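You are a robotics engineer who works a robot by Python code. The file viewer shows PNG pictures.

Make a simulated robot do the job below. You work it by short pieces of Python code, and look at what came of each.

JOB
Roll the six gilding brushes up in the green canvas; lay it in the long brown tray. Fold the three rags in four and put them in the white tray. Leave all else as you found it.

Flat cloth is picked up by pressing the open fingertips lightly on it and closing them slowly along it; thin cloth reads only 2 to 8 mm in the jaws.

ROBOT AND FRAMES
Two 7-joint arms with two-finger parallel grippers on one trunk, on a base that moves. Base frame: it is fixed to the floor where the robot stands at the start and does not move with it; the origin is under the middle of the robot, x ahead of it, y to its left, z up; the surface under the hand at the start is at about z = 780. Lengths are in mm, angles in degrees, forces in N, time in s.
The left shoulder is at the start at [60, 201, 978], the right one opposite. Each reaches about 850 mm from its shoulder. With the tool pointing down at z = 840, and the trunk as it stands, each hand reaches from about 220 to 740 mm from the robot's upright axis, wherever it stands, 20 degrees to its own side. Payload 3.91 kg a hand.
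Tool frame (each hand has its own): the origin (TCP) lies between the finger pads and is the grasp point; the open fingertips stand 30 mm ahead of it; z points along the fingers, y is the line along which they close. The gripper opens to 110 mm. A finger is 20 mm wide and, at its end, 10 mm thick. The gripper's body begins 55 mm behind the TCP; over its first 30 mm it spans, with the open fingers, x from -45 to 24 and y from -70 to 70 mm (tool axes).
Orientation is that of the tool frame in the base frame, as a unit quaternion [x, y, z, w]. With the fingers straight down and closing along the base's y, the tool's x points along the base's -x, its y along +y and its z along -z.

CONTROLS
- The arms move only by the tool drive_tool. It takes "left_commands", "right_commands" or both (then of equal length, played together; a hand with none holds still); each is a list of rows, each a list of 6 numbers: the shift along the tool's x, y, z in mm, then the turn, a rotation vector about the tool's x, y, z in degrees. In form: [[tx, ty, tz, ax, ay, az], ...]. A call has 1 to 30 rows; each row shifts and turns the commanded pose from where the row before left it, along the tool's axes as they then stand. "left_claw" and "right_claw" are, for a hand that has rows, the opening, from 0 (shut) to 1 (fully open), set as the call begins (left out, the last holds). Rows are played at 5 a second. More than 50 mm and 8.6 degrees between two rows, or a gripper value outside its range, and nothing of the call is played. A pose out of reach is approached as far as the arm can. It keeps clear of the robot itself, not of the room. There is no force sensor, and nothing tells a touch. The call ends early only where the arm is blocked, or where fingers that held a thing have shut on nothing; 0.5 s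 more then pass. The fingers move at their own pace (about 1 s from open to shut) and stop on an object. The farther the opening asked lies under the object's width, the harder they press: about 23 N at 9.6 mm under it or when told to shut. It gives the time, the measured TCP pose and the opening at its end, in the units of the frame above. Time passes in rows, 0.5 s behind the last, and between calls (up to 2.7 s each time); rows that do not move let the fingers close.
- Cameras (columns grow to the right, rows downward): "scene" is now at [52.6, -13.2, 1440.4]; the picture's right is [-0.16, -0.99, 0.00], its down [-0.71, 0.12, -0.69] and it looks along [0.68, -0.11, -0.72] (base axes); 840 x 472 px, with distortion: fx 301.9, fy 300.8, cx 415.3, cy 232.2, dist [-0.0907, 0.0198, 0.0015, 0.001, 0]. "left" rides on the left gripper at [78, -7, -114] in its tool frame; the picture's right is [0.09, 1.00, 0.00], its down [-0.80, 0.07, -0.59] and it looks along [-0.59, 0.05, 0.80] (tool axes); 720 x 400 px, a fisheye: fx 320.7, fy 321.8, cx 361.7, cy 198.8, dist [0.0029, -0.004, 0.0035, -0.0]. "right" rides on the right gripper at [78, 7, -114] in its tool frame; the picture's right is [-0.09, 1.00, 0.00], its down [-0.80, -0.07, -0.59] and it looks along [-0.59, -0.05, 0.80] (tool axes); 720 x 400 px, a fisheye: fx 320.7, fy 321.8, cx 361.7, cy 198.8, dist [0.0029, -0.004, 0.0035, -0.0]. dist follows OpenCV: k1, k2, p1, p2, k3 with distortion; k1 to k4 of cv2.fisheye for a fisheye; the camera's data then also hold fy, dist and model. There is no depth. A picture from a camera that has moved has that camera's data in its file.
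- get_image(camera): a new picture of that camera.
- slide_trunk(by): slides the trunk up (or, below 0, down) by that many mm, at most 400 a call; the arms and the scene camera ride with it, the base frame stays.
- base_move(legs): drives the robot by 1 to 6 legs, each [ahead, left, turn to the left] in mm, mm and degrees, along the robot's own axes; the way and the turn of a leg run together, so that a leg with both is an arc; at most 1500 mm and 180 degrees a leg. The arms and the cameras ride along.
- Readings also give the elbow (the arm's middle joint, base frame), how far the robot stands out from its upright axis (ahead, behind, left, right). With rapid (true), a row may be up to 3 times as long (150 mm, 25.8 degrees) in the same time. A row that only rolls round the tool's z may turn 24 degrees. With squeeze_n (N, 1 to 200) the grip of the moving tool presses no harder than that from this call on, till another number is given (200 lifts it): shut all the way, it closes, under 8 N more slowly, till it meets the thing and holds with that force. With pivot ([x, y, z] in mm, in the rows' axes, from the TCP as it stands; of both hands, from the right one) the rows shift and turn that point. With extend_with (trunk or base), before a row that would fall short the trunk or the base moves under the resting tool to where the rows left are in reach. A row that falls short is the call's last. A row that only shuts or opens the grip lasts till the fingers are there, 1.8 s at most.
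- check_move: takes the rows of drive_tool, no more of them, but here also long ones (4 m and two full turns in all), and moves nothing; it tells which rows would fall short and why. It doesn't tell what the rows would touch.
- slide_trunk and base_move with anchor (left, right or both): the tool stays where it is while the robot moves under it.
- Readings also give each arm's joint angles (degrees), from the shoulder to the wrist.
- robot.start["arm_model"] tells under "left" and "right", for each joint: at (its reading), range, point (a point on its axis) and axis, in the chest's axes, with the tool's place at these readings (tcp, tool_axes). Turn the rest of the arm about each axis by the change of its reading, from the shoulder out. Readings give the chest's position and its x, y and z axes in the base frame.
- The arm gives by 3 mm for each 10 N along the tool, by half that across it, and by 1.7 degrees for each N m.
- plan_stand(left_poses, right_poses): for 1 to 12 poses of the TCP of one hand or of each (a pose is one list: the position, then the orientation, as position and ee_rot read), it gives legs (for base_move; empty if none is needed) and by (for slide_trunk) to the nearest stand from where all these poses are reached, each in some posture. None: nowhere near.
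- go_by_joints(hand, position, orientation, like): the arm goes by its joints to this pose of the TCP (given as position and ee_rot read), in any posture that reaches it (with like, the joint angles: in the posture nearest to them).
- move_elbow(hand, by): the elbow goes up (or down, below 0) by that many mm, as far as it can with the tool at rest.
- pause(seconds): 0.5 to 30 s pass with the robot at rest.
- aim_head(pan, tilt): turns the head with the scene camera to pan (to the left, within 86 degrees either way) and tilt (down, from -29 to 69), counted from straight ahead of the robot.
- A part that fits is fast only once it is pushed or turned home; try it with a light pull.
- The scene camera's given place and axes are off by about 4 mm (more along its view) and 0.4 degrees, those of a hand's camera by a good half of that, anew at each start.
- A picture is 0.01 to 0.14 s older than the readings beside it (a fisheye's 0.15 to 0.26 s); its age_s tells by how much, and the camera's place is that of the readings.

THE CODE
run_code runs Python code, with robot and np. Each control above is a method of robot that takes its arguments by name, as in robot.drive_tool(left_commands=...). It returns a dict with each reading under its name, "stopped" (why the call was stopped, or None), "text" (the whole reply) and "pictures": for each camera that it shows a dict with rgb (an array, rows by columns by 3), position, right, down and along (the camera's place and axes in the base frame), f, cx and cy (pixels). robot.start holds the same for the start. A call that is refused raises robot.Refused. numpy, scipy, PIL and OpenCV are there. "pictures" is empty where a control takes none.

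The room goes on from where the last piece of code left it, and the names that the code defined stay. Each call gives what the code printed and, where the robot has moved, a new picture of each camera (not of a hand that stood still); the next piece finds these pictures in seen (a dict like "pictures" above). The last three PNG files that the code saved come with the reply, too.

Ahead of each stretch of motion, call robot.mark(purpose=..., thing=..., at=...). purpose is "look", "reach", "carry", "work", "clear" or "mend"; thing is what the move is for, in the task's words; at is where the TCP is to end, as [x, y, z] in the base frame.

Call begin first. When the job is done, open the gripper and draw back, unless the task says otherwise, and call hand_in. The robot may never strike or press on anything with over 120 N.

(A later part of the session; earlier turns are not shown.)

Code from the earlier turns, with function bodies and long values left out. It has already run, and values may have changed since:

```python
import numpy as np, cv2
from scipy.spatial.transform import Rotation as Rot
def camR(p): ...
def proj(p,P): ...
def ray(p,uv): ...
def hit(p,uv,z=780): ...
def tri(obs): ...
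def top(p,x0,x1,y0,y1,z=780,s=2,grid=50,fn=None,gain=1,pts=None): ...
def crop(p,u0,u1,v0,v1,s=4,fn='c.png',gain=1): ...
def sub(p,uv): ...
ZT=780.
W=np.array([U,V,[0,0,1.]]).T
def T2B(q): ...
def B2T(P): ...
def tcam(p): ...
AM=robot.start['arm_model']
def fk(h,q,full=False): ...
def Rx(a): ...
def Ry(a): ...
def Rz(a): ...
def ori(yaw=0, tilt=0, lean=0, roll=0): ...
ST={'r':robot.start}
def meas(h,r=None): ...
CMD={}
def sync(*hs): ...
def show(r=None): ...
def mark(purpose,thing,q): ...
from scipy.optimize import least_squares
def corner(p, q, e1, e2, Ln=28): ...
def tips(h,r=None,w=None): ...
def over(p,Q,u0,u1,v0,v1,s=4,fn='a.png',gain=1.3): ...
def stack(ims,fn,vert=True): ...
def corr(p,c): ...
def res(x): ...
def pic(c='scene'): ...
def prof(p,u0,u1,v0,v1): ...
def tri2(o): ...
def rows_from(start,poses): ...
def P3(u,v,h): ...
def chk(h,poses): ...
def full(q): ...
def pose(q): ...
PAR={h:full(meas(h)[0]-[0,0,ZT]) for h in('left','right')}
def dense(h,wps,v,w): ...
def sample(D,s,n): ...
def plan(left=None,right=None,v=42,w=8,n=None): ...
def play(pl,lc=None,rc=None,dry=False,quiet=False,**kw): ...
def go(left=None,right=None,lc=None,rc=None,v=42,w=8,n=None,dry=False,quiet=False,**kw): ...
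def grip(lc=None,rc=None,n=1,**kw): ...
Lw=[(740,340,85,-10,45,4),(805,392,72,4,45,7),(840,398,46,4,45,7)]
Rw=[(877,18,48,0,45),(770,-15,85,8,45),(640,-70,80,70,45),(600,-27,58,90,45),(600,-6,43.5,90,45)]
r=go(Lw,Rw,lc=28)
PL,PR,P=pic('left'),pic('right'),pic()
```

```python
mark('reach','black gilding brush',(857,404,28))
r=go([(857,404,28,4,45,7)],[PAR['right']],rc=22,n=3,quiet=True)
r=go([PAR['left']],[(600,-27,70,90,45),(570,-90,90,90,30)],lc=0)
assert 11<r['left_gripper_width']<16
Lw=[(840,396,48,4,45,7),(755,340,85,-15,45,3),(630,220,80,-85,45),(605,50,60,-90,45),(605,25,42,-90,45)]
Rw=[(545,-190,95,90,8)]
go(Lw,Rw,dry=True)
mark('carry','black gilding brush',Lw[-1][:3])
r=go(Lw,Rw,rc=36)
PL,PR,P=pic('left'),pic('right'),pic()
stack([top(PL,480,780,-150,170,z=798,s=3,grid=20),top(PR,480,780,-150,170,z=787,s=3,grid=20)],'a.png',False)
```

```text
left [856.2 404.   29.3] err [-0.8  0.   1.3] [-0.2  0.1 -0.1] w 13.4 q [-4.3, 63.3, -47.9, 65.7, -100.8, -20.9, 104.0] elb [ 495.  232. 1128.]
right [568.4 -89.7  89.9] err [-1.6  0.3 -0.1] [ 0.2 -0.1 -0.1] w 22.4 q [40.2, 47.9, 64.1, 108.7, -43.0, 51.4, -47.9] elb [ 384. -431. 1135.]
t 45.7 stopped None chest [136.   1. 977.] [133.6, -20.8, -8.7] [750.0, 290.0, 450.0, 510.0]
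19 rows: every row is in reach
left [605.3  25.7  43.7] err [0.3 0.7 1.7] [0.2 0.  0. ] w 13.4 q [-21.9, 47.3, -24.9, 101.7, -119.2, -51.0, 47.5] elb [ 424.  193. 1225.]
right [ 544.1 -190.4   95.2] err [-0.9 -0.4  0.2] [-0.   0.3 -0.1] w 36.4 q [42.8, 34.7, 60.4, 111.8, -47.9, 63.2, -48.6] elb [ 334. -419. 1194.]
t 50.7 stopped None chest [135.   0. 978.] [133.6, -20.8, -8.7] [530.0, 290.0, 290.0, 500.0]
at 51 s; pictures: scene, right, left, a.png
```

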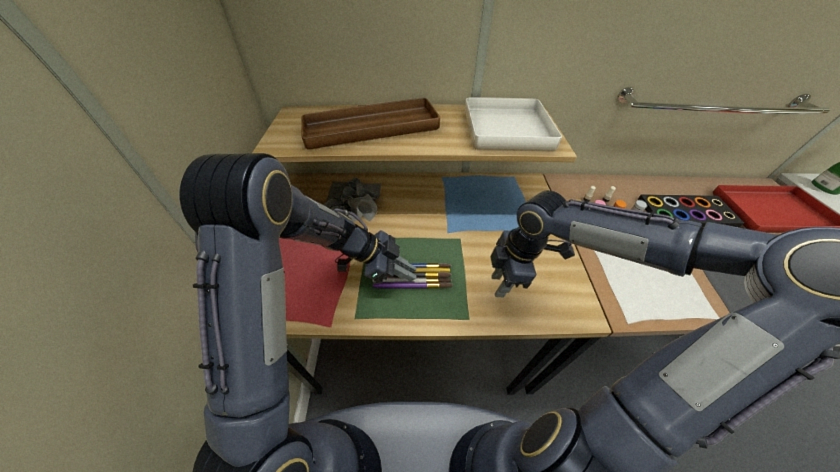

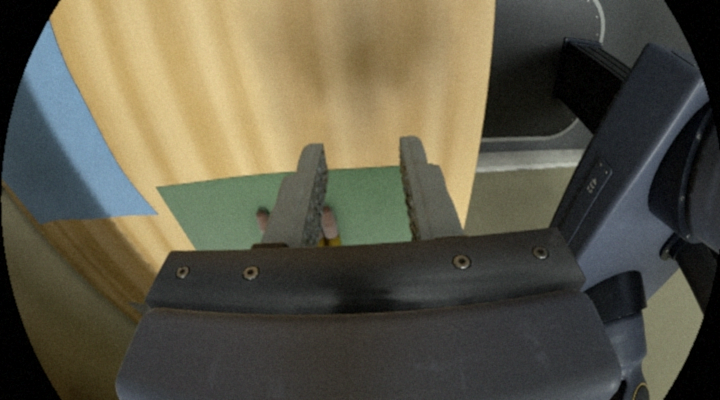

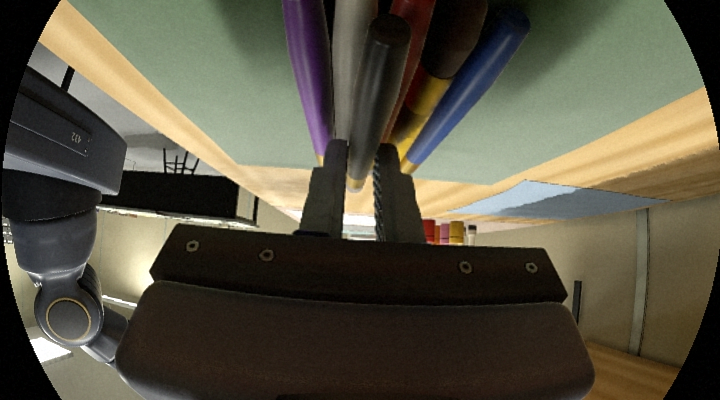

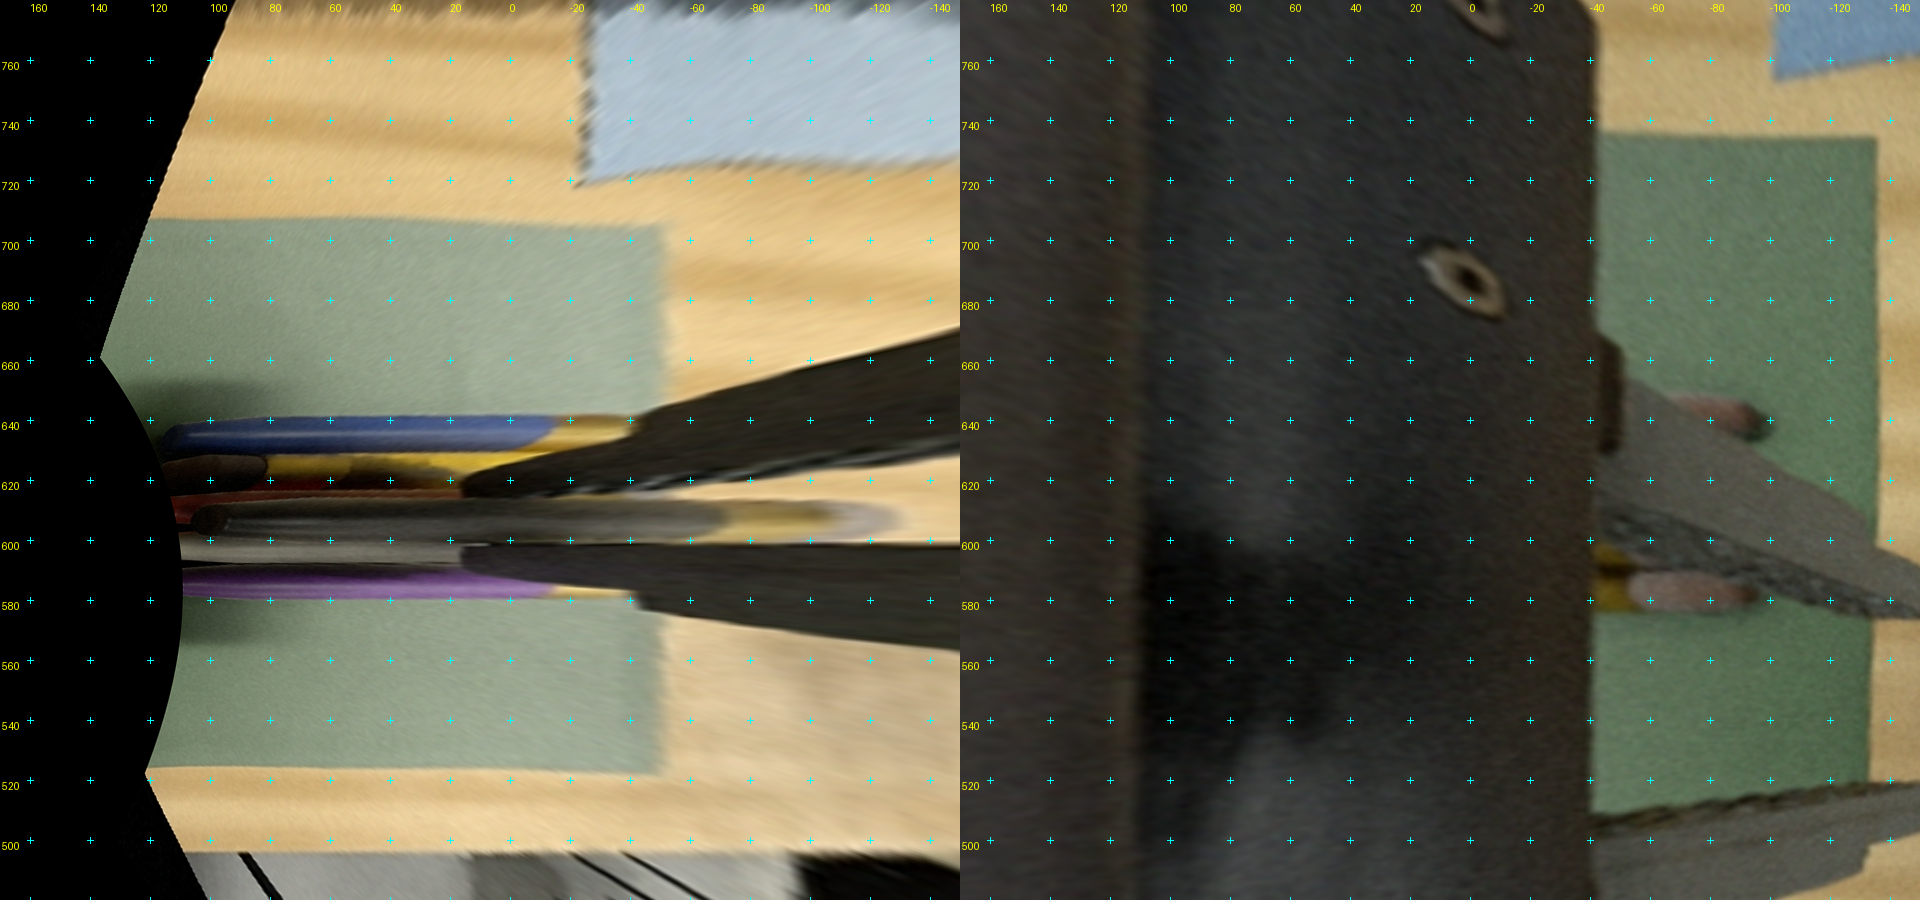

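```python
mark('reach','near edge of the green canvas',(517,88,45))
r=go([PAR['left']],None,lc=30,n=2,quiet=True)
Lw=[(605,45,68,-90,43),(545,85,70,-90,12),(517,88,42,-90,0)]
Rw=[(525,-100,70,90,2),(518,-72,42,90,0)]
go(Lw,Rw,dry=True)
r=go(Lw,Rw,rc=30)
PL,PR,P=pic('left'),pic('right'),pic()
stack([top(PL,460,700,-40,170,z=780,s=3.5,grid=20),top(PR,460,700,-150,60,z=780,s=3.5,grid=20)],'a.png',False)
crop(P,320,520,200,340,6,'b.png')
```

```text
8 rows: every row is in reach
left [516.5  88.6  43.1] err [-0.5  0.6  1.1] [ 0.1 -0.1 -0.1] w 30.4 q [-65.7, 52.5, -59.6, 116.3, -143.9, -43.4, 77.7] elb [ 304.   43. 1255.]
right [516.3 -72.3  41.8] err [-1.7 -0.3 -0.2] [0.2 0.  0.1] w 30.4 q [13.7, 47.0, 48.2, 115.0, -61.5, 61.9, -17.2] elb [ 432. -336. 1174.]
t 53.8 stopped None chest [135.   0. 977.] [133.6, -20.8, -8.7] [440.0, 290.0, 290.0, 410.0]
at 54 s; pictures: scene, right, left, a.png, b.png
```

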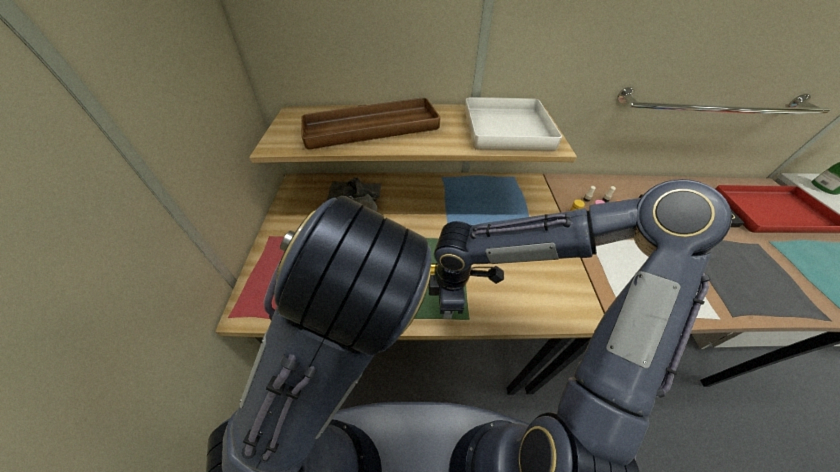

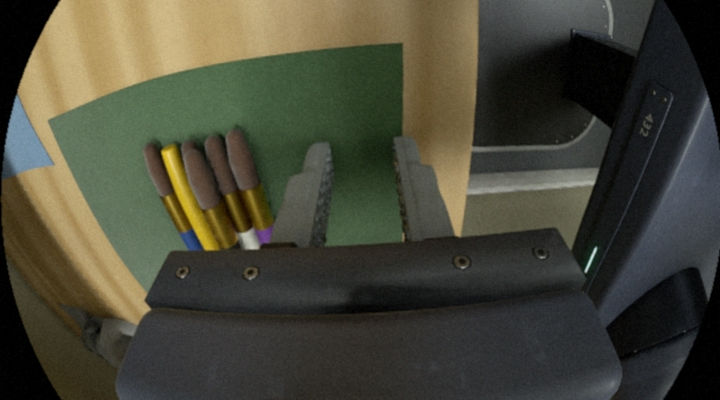

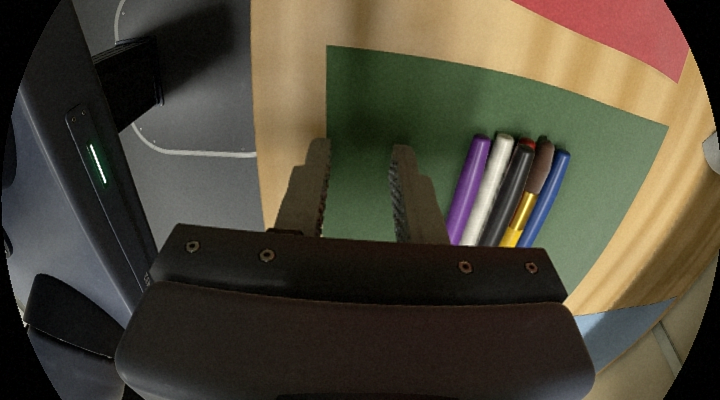

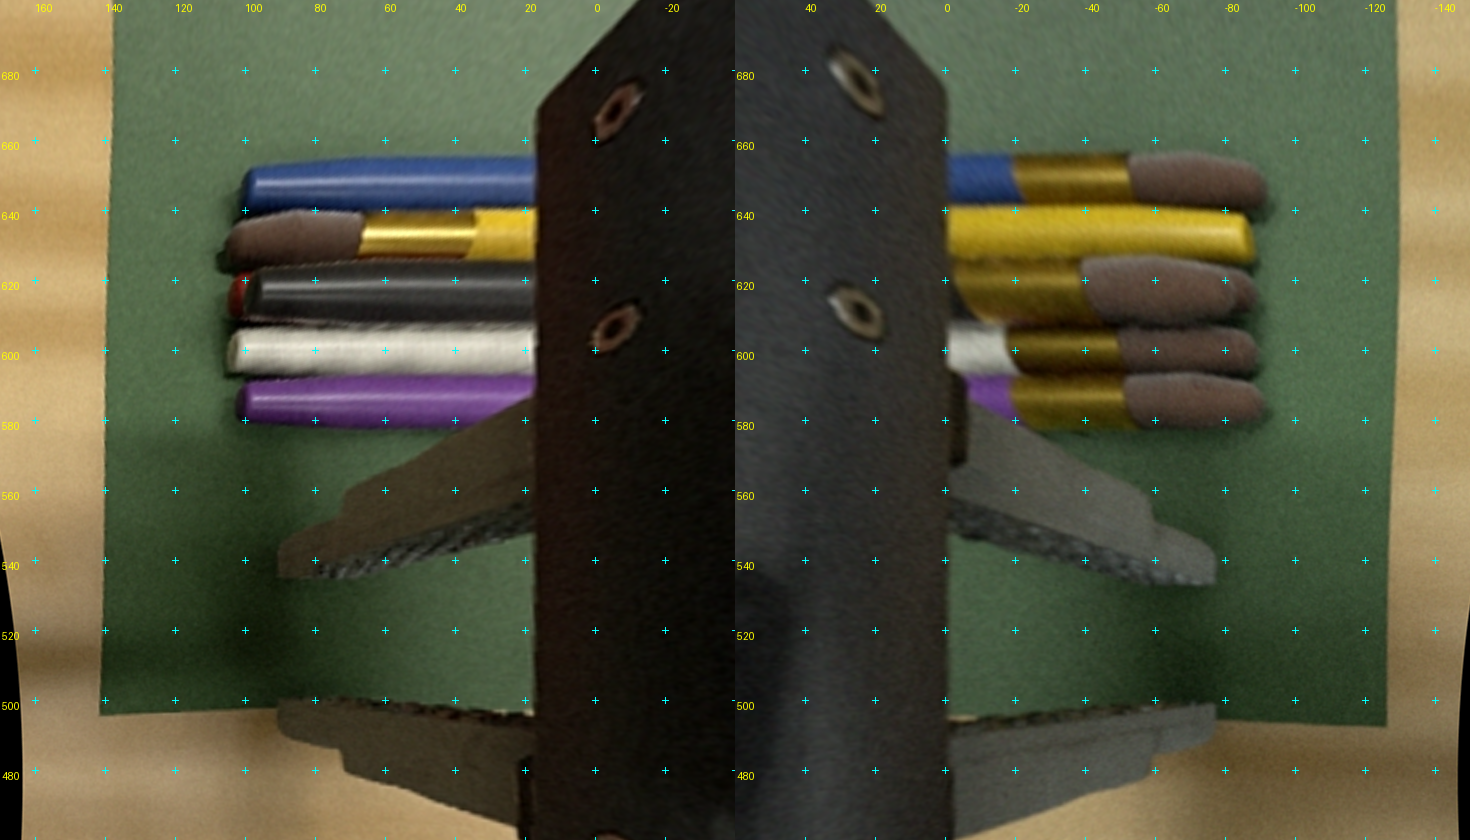

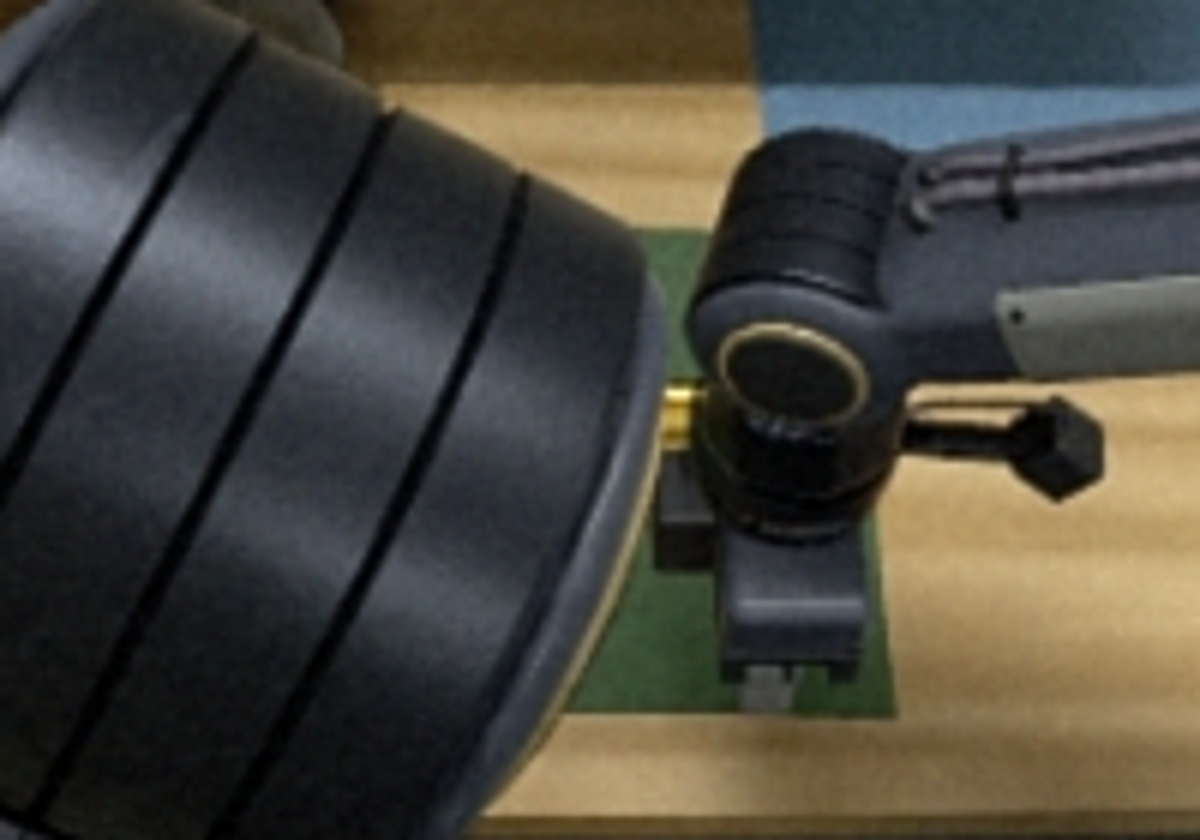

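```python
def chest(r=None):
    r=r or ST['r'];C=np.array(r['chest axes']).T;u_,s_,vt=np.linalg.svd(C)
    return B2T(r['chest position']),W.T@(u_@vt)
def fkT(h,q,ch=None):
    c,C=ch or chest();P_,R,pts,axs=fk(h,q,True);return c+C@P_,C@R,c+pts@C.T
def ik(h,q7,q0,wq=0.02,ch=None):
    p,R=pose(full(q7));rg=np.array(AM[h]['range']);q0=np.clip(np.array(q0,float),rg[:,0]+1,rg[:,1]-1)
    def f(q):
        a,B,_=fkT(h,q,ch);return np.r_[a-p,3*np.degrees(Rot.from_matrix(B@R.T).as_rotvec()),wq*(q-q0)]
    s=least_squares(f,q0,bounds=(rg[:,0],rg[:,1]));return s.x,np.linalg.norm(s.fun[:6])
q0=np.array(ST['r']['left_joint angles'])
print(fkT('left',q0)[0],meas('left')[0])
for hh in(42,80,110):
  qa,_=ik('left',(517,88,hh,-90),q0)
  for like in([0,40,25,112,-45,55,-30],[13.7,47.0,48.2,115.0,-61.5,61.9,-17.2],[-20,40,0,112,-25,45,-50]):
    qb,e=ik('left',(517,88,hh,-90),like)
    tr=np.array([fkT('left',qa+(qb-qa)*t)[0]+30*fkT('left',qa+(qb-qa)*t)[1][:,2] for t in np.linspace(0,1,21)])-[0,0,ZT]
    print(hh,qb.round(),round(e,2),fkT('left',qb)[2][3].round(),tr.min(0).round(),tr.max(0).round())
go([(560,88,90,-90,0,0),(660,88,40,-90,0,-20),(600,88,40,-90,0,45),(600,88,60,-90,0,0),(600,88,40,-90,0,-45)],[(560,-72,90,90,0,0),(660,-72,40,90,0,20),(600,-72,40,90,0,-45),(600,-72,60,90,0,0),(600,-72,40,90,0,45)],dry=True)
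```

```text
[514.66944804  88.30130962 823.85894492] [516.45141858  88.57303341 823.1       ]
42 [  0.  37.  26. 116. -47.  49. -30.] 0.0 [ 399.  294. 1230.] [517.  20. -18.] [616.  88.  12.]
42 [ 16.  46.  48. 116. -61.  61. -19.] 0.0 [ 426.  346. 1176.] [517.  11. -53.] [594.  88.  12.]
42 [-22.  35.  -2. 116. -28.  40. -46.] 0.0 [ 371.  228. 1264.] [517.  26.   5.] [638.  95.  18.]
80 [  1.  33.  29. 114. -42.  55. -33.] 0.0 [ 376.  301. 1244.] [517.   5.  21.] [642.  88.  50.]
80 [ 17.  41.  53. 114. -56.  66. -23.] 0.0 [ 408.  351. 1193.] [517.  -5. -14.] [619.  88.  50.]
80 [-23.  29.   0. 114. -26.  47. -48.] 0.0 [ 347.  242. 1276.] [517.  13.  42.] [661.  97.  64.]
110 [  1.  29.  32. 112. -38.  59. -36.] 0.0 [ 359.  304. 1254.] [517.  -7.  53.] [663.  88.  80.]
110 [ 18.  38.  56. 112. -52.  69. -25.] 0.0 [ 394.  353. 1205.] [517. -19.  19.] [641.  88.  80.]
110 [-23.  26.   2. 112. -24.  53. -49.] 0.0 [ 329.  251. 1283.] [517.   2.  72.] [679.  98. 102.]
25 rows: every row is in reach
at 54 s; pictures: scene
```

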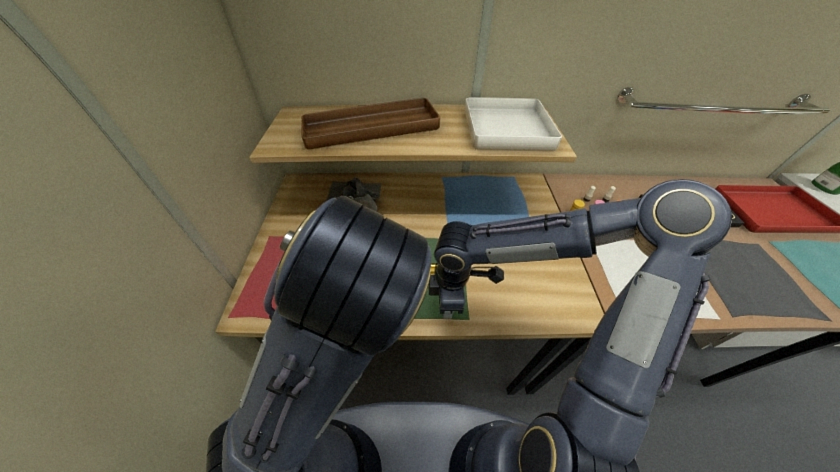

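```python
qa,_=ik('left',(510,170,105,-90),q0)
qb,e=ik('left',(517,100,75,-90),[0,36,28,114,-44,55,-32])
tr=np.array([fkT('left',qa+(qb-qa)*t)[0]+30*fkT('left',qa+(qb-qa)*t)[1][:,2] for t in np.linspace(0,1,11)])-[0,0,ZT];print(tr.round().tolist(),qb.round())
mark('mend','left arm posture, for the green canvas',(517,100,75))
r=go([(515,105,75,-90),(510,170,105,-90)])
def joints(h,q7,like):
    p,R=pose(full(q7))
    r=robot.go_by_joints(hand=h,position=[float(x) for x in T2B(p)],orientation=[float(x) for x in Rot.from_matrix(W@R).as_quat()],like=[float(x) for x in like])
    ST['r']=r;PAR[h]=full(q7);CMD[h]=pose(PAR[h]);show();return r
r=joints('left',(517,100,75,-90),qb)
```

```text
[[510.0, 170.0, 75.0], [549.0, 129.0, 54.0], [585.0, 98.0, 44.0], [615.0, 79.0, 40.0], [638.0, 73.0, 39.0], [650.0, 77.0, 38.0], [649.0, 87.0, 34.0], [634.0, 98.0, 30.0], [605.0, 105.0, 27.0], [565.0, 105.0, 31.0], [517.0, 100.0, 45.0]] [  3.  32.  29. 115. -43.  54. -35.]
left [510.1 169.5 106. ] err [ 0.1 -0.5  1. ] [ 0.1 -0.1 -0.1] w 30.4 q [-70.2, 47.9, -81.0, 117.9, -146.0, -54.7, 63.8] elb [ 279.   58. 1271.]
right [516.3 -72.3  42. ] err [-1.7 -0.3  0. ] [0.2 0.  0.1] w 30.4 q [13.8, 46.9, 48.2, 115.0, -61.4, 61.9, -17.3] elb [ 432. -336. 1174.]
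t 55.5 stopped None chest [135.   0. 977.] [133.6, -20.8, -8.7] [440.0, 290.0, 290.0, 410.0]
left [517.  100.   74.8] err [ 0.  -0.  -0.2] [ 0.2  0.  -0.1] w 30.4 q [2.1, 31.8, 29.0, 115.5, -42.7, 53.9, -34.5] elb [ 372.  307. 1245.]
right [516.2 -72.   42. ] err [-1.8  0.   0. ] [0.2 0.  0.1] w 30.4 q [13.8, 46.9, 48.2, 115.1, -61.5, 61.8, -17.3] elb [ 432. -336. 1174.]
t 59.2 stopped None chest [135.   1. 978.] [133.6, -20.8, -8.7] [440.0, 290.0, 380.0, 410.0]
at 59 s; pictures: scene, left
```

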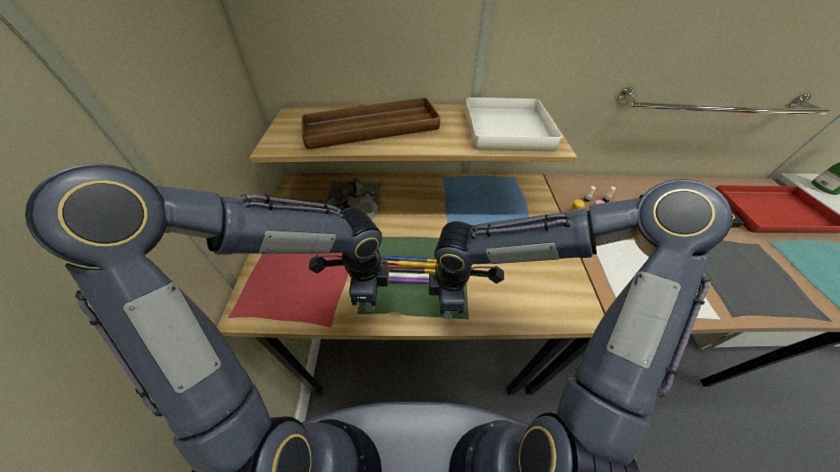

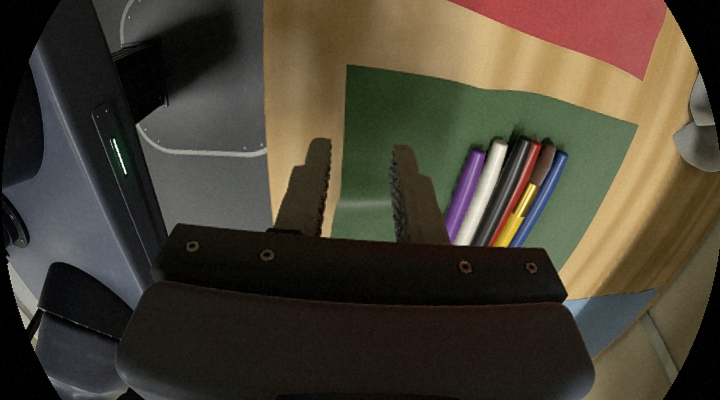

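```python
PL,PR,P=pic('left'),pic('right'),pic()
stack([top(PL,460,770,-40,190,z=780,s=3,grid=20),top(PR,460,770,-150,60,z=780,s=3,grid=20)],'a.png',False)
crop(P,320,520,200,340,6,'b.png')
qa=np.array([-70.2, 47.9, -81.0, 117.9, -146.0, -54.7, 63.8]);qb=np.array(ST['r']['left_joint angles'])
tr=np.array([fkT('left',qa+(qb-qa)*t)[0]+30*fkT('left',qa+(qb-qa)*t)[1][:,2] for t in np.linspace(0,1,11)])-[0,0,ZT];print(tr.round().tolist())
```

```text
[[509.0, 170.0, 77.0], [548.0, 136.0, 49.0], [582.0, 109.0, 32.0], [611.0, 91.0, 22.0], [631.0, 84.0, 18.0], [641.0, 86.0, 15.0], [640.0, 92.0, 13.0], [625.0, 100.0, 13.0], [598.0, 104.0, 17.0], [561.0, 104.0, 27.0], [516.0, 100.0, 46.0]]
at 59 s; pictures: a.png, b.png
```

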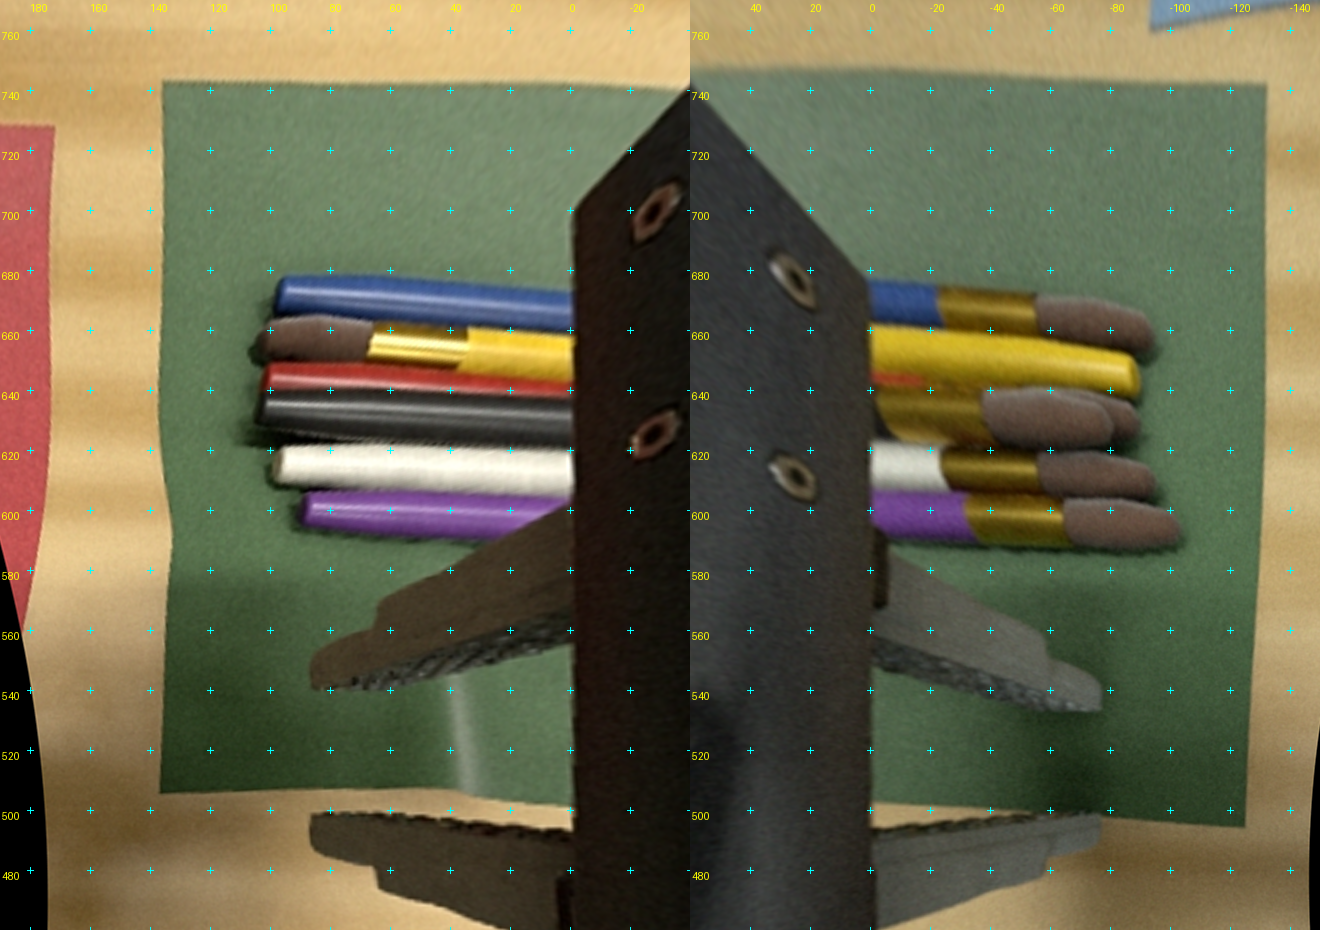

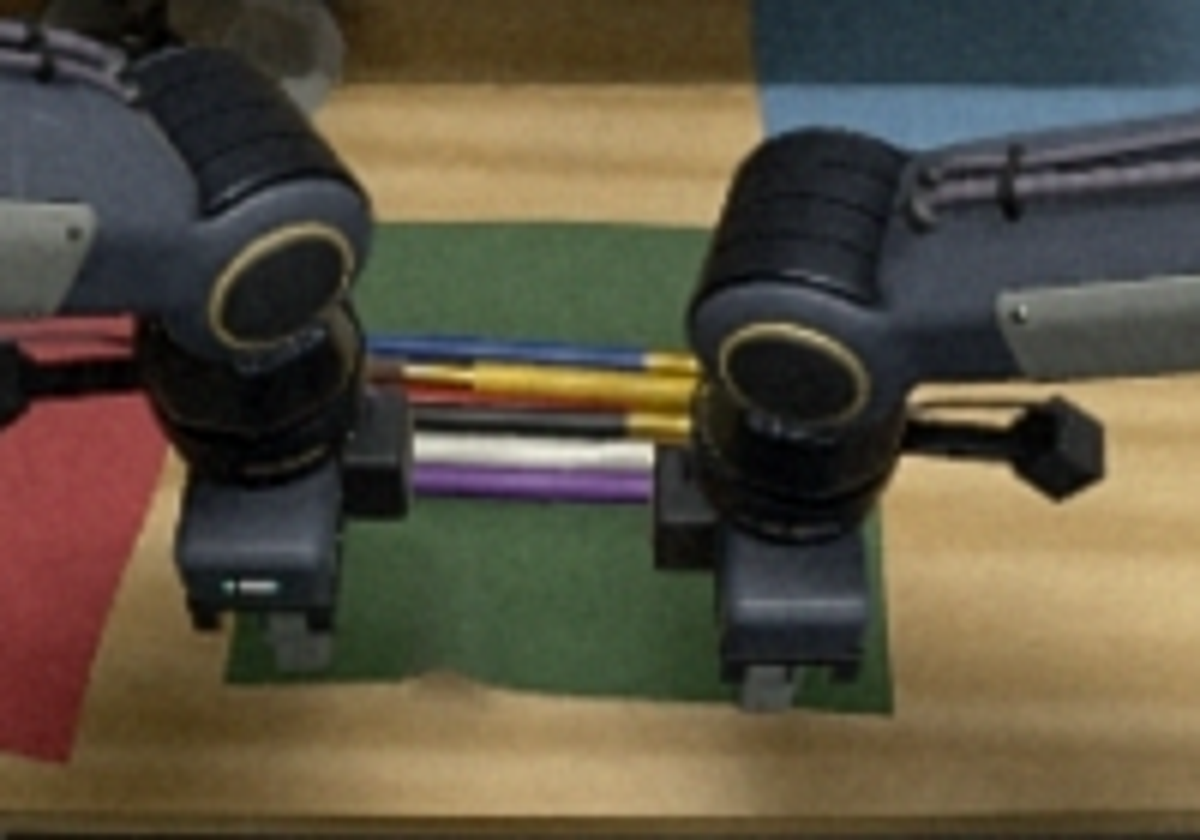

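```python
mark('reach','near edge of the green canvas',(527,90,28))
r=go([(528,92,45,-90),(528,90,27.3,-90)],[(521.5,-72,38,90),(521.5,-72,27.3,90)],v=14)
r=grip(0,0,squeeze_n=7)
PL,PR,P=pic('left'),pic('right'),pic()
stack([crop(PL,230,490,40,260,3.2,None,1.3),crop(PR,230,490,40,260,3.2,None,1.3)],'a.png',False)
crop(P,320,520,200,340,6,'b.png')
```

```text
left [528.7  89.6  31. ] err [ 0.7 -0.4  3.7] [ 0.2  0.  -0.1] w 30.4 q [-0.1, 39.6, 24.6, 114.0, -48.6, 48.8, -30.3] elb [ 409.  291. 1223.]
right [520.  -71.9  31.5] err [-1.5  0.1  4.2] [ 0.1 -0.1  0.1] w 30.3 q [13.4, 48.5, 46.7, 114.5, -63.1, 60.8, -17.0] elb [ 439. -334. 1168.]
t 60.5 stopped None chest [135.   1. 978.] [133.6, -20.8, -8.7] [450.0, 290.0, 360.0, 410.0]
left [528.7  89.6  30.9] err [ 0.7 -0.4  3.6] [-0.3 -0.   0.1] w 6.3 q [0.3, 39.4, 24.7, 114.1, -48.3, 48.4, -30.6] elb [ 409.  292. 1222.]
right [519.9 -71.4  31.5] err [-1.6  0.6  4.2] [0.2 0.  0.1] w 6.1 q [13.4, 48.5, 46.6, 114.4, -62.8, 60.8, -17.2] elb [ 439. -333. 1168.]
t 63.0 stopped None chest [134.   1. 978.] [133.6, -20.8, -8.7] [450.0, 290.0, 370.0, 410.0]
at 63 s; pictures: scene, right, left, a.png, b.png
```

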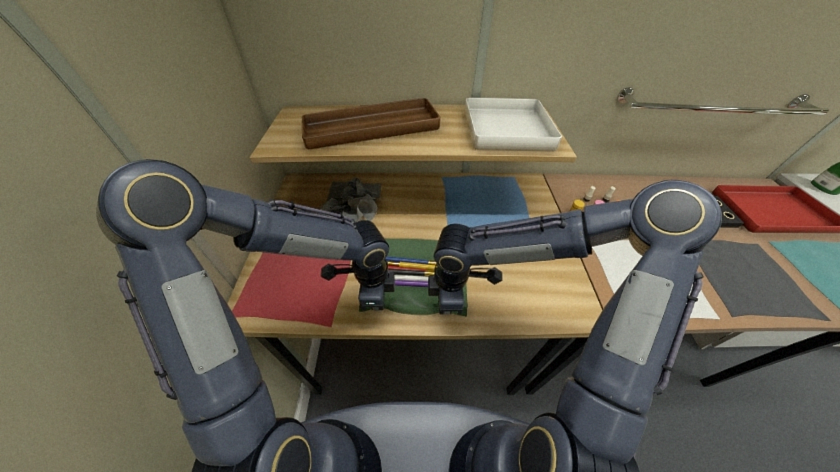

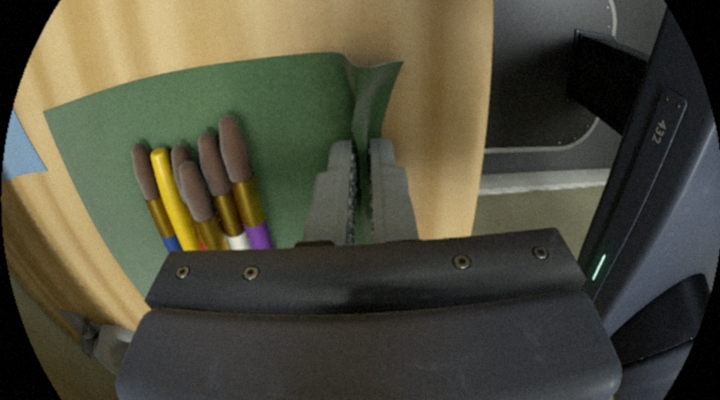

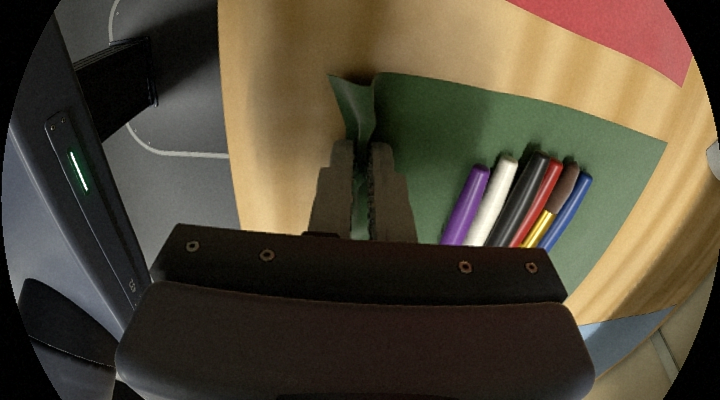

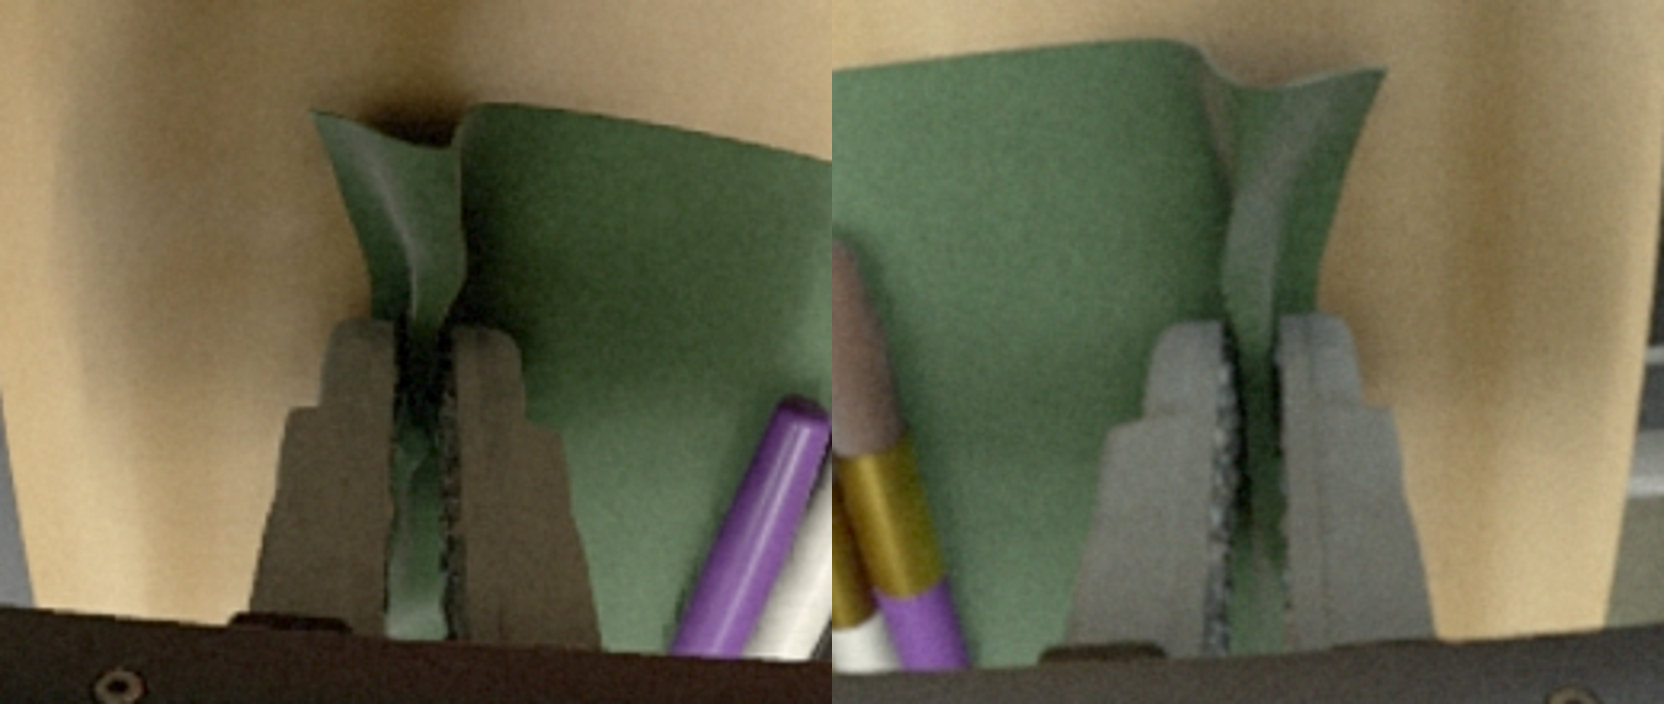

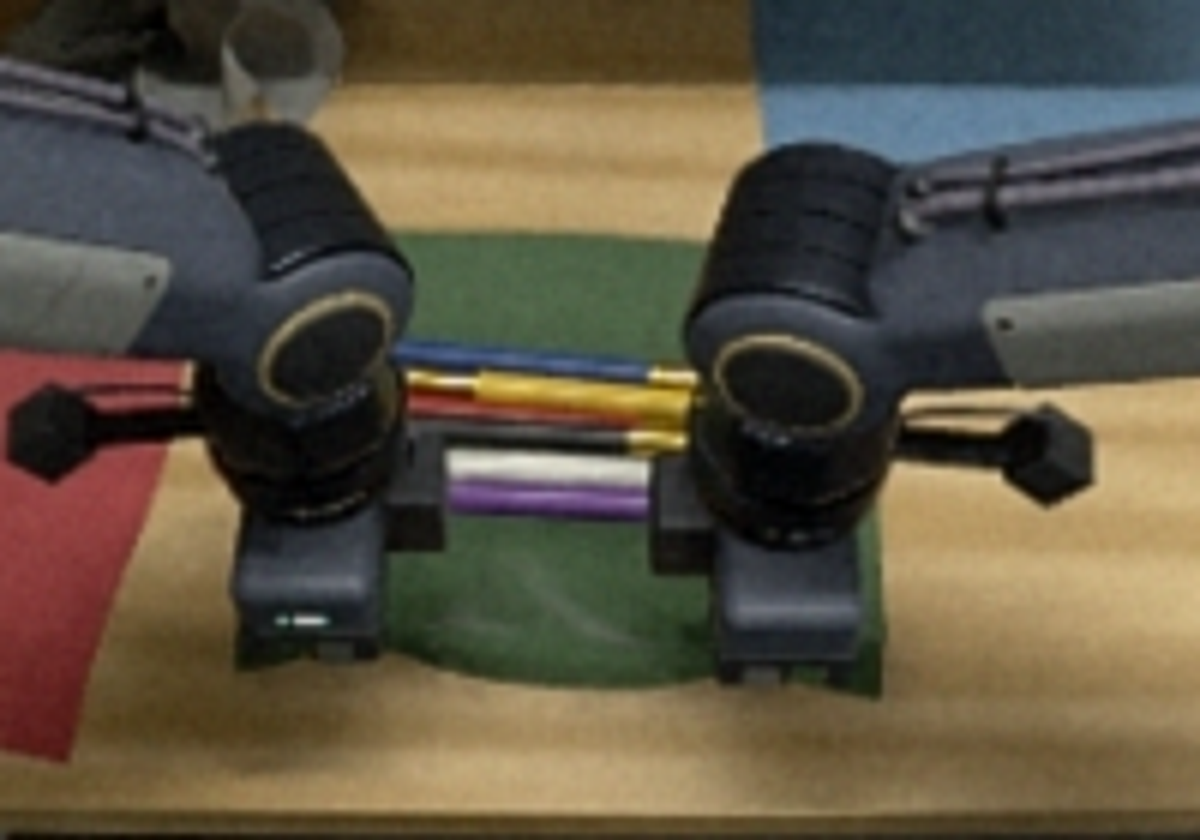

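```python
A1=[top(PL,460,770,-40,190,z=788,s=3,grid=20),top(PR,460,770,-150,60,z=788,s=3,grid=20)]
stack(A1,'b.png',False)
def both(path,vl,vr,du=(0,0)):
    # path rows: tip u, tip h, pointing angle (+ ahead); gives TCP parameters for both hands
    Lw=[];Rw=[]
    for u_,h_,a_ in path:
        s_,c_=np.sin(np.radians(a_)),np.cos(np.radians(a_))
        Lw.append((u_-30*s_+du[0],vl,h_+30*c_,-90,0,a_));Rw.append((u_-30*s_+du[1],vr,h_+30*c_,90,0,-a_))
    return Lw,Rw
mark('work','green canvas, first turn over the brushes',(600,8,105))
Lw,Rw=both([(530,12,0),(545,40,0),(572,64,-3),(603,78,-6)],90,-72,(2,-2))
r=go(Lw,Rw,v=14,squeeze_n=15)
PL,PR,P=pic('left'),pic('right'),pic()
stack([crop(PL,230,590,20,260,2.4,None,1.3),crop(PR,130,490,20,260,2.4,None,1.3)],'a.png',False)
crop(P,320,520,200,340,6,'c.png')
```

```text
left [608.7  90.1 108.4] err [0.5 0.1 0.6] [-0.1 -0.2  0.1] w 6.1 q [1.0, 42.0, 29.0, 89.4, -36.7, 71.7, -47.3] elb [ 420.  292. 1212.]
right [603.  -71.7 108. ] err [-1.2  0.3  0.2] [0. 0. 0.] w 6.1 q [10.9, 50.4, 50.3, 89.3, -50.7, 80.5, -35.8] elb [ 448. -321. 1163.]
t 65.5 stopped None chest [136.   1. 977.] [133.6, -20.8, -8.7] [550.0, 290.0, 370.0, 400.0]
at 66 s; pictures: scene, right, left, b.png, a.png, c.png
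```

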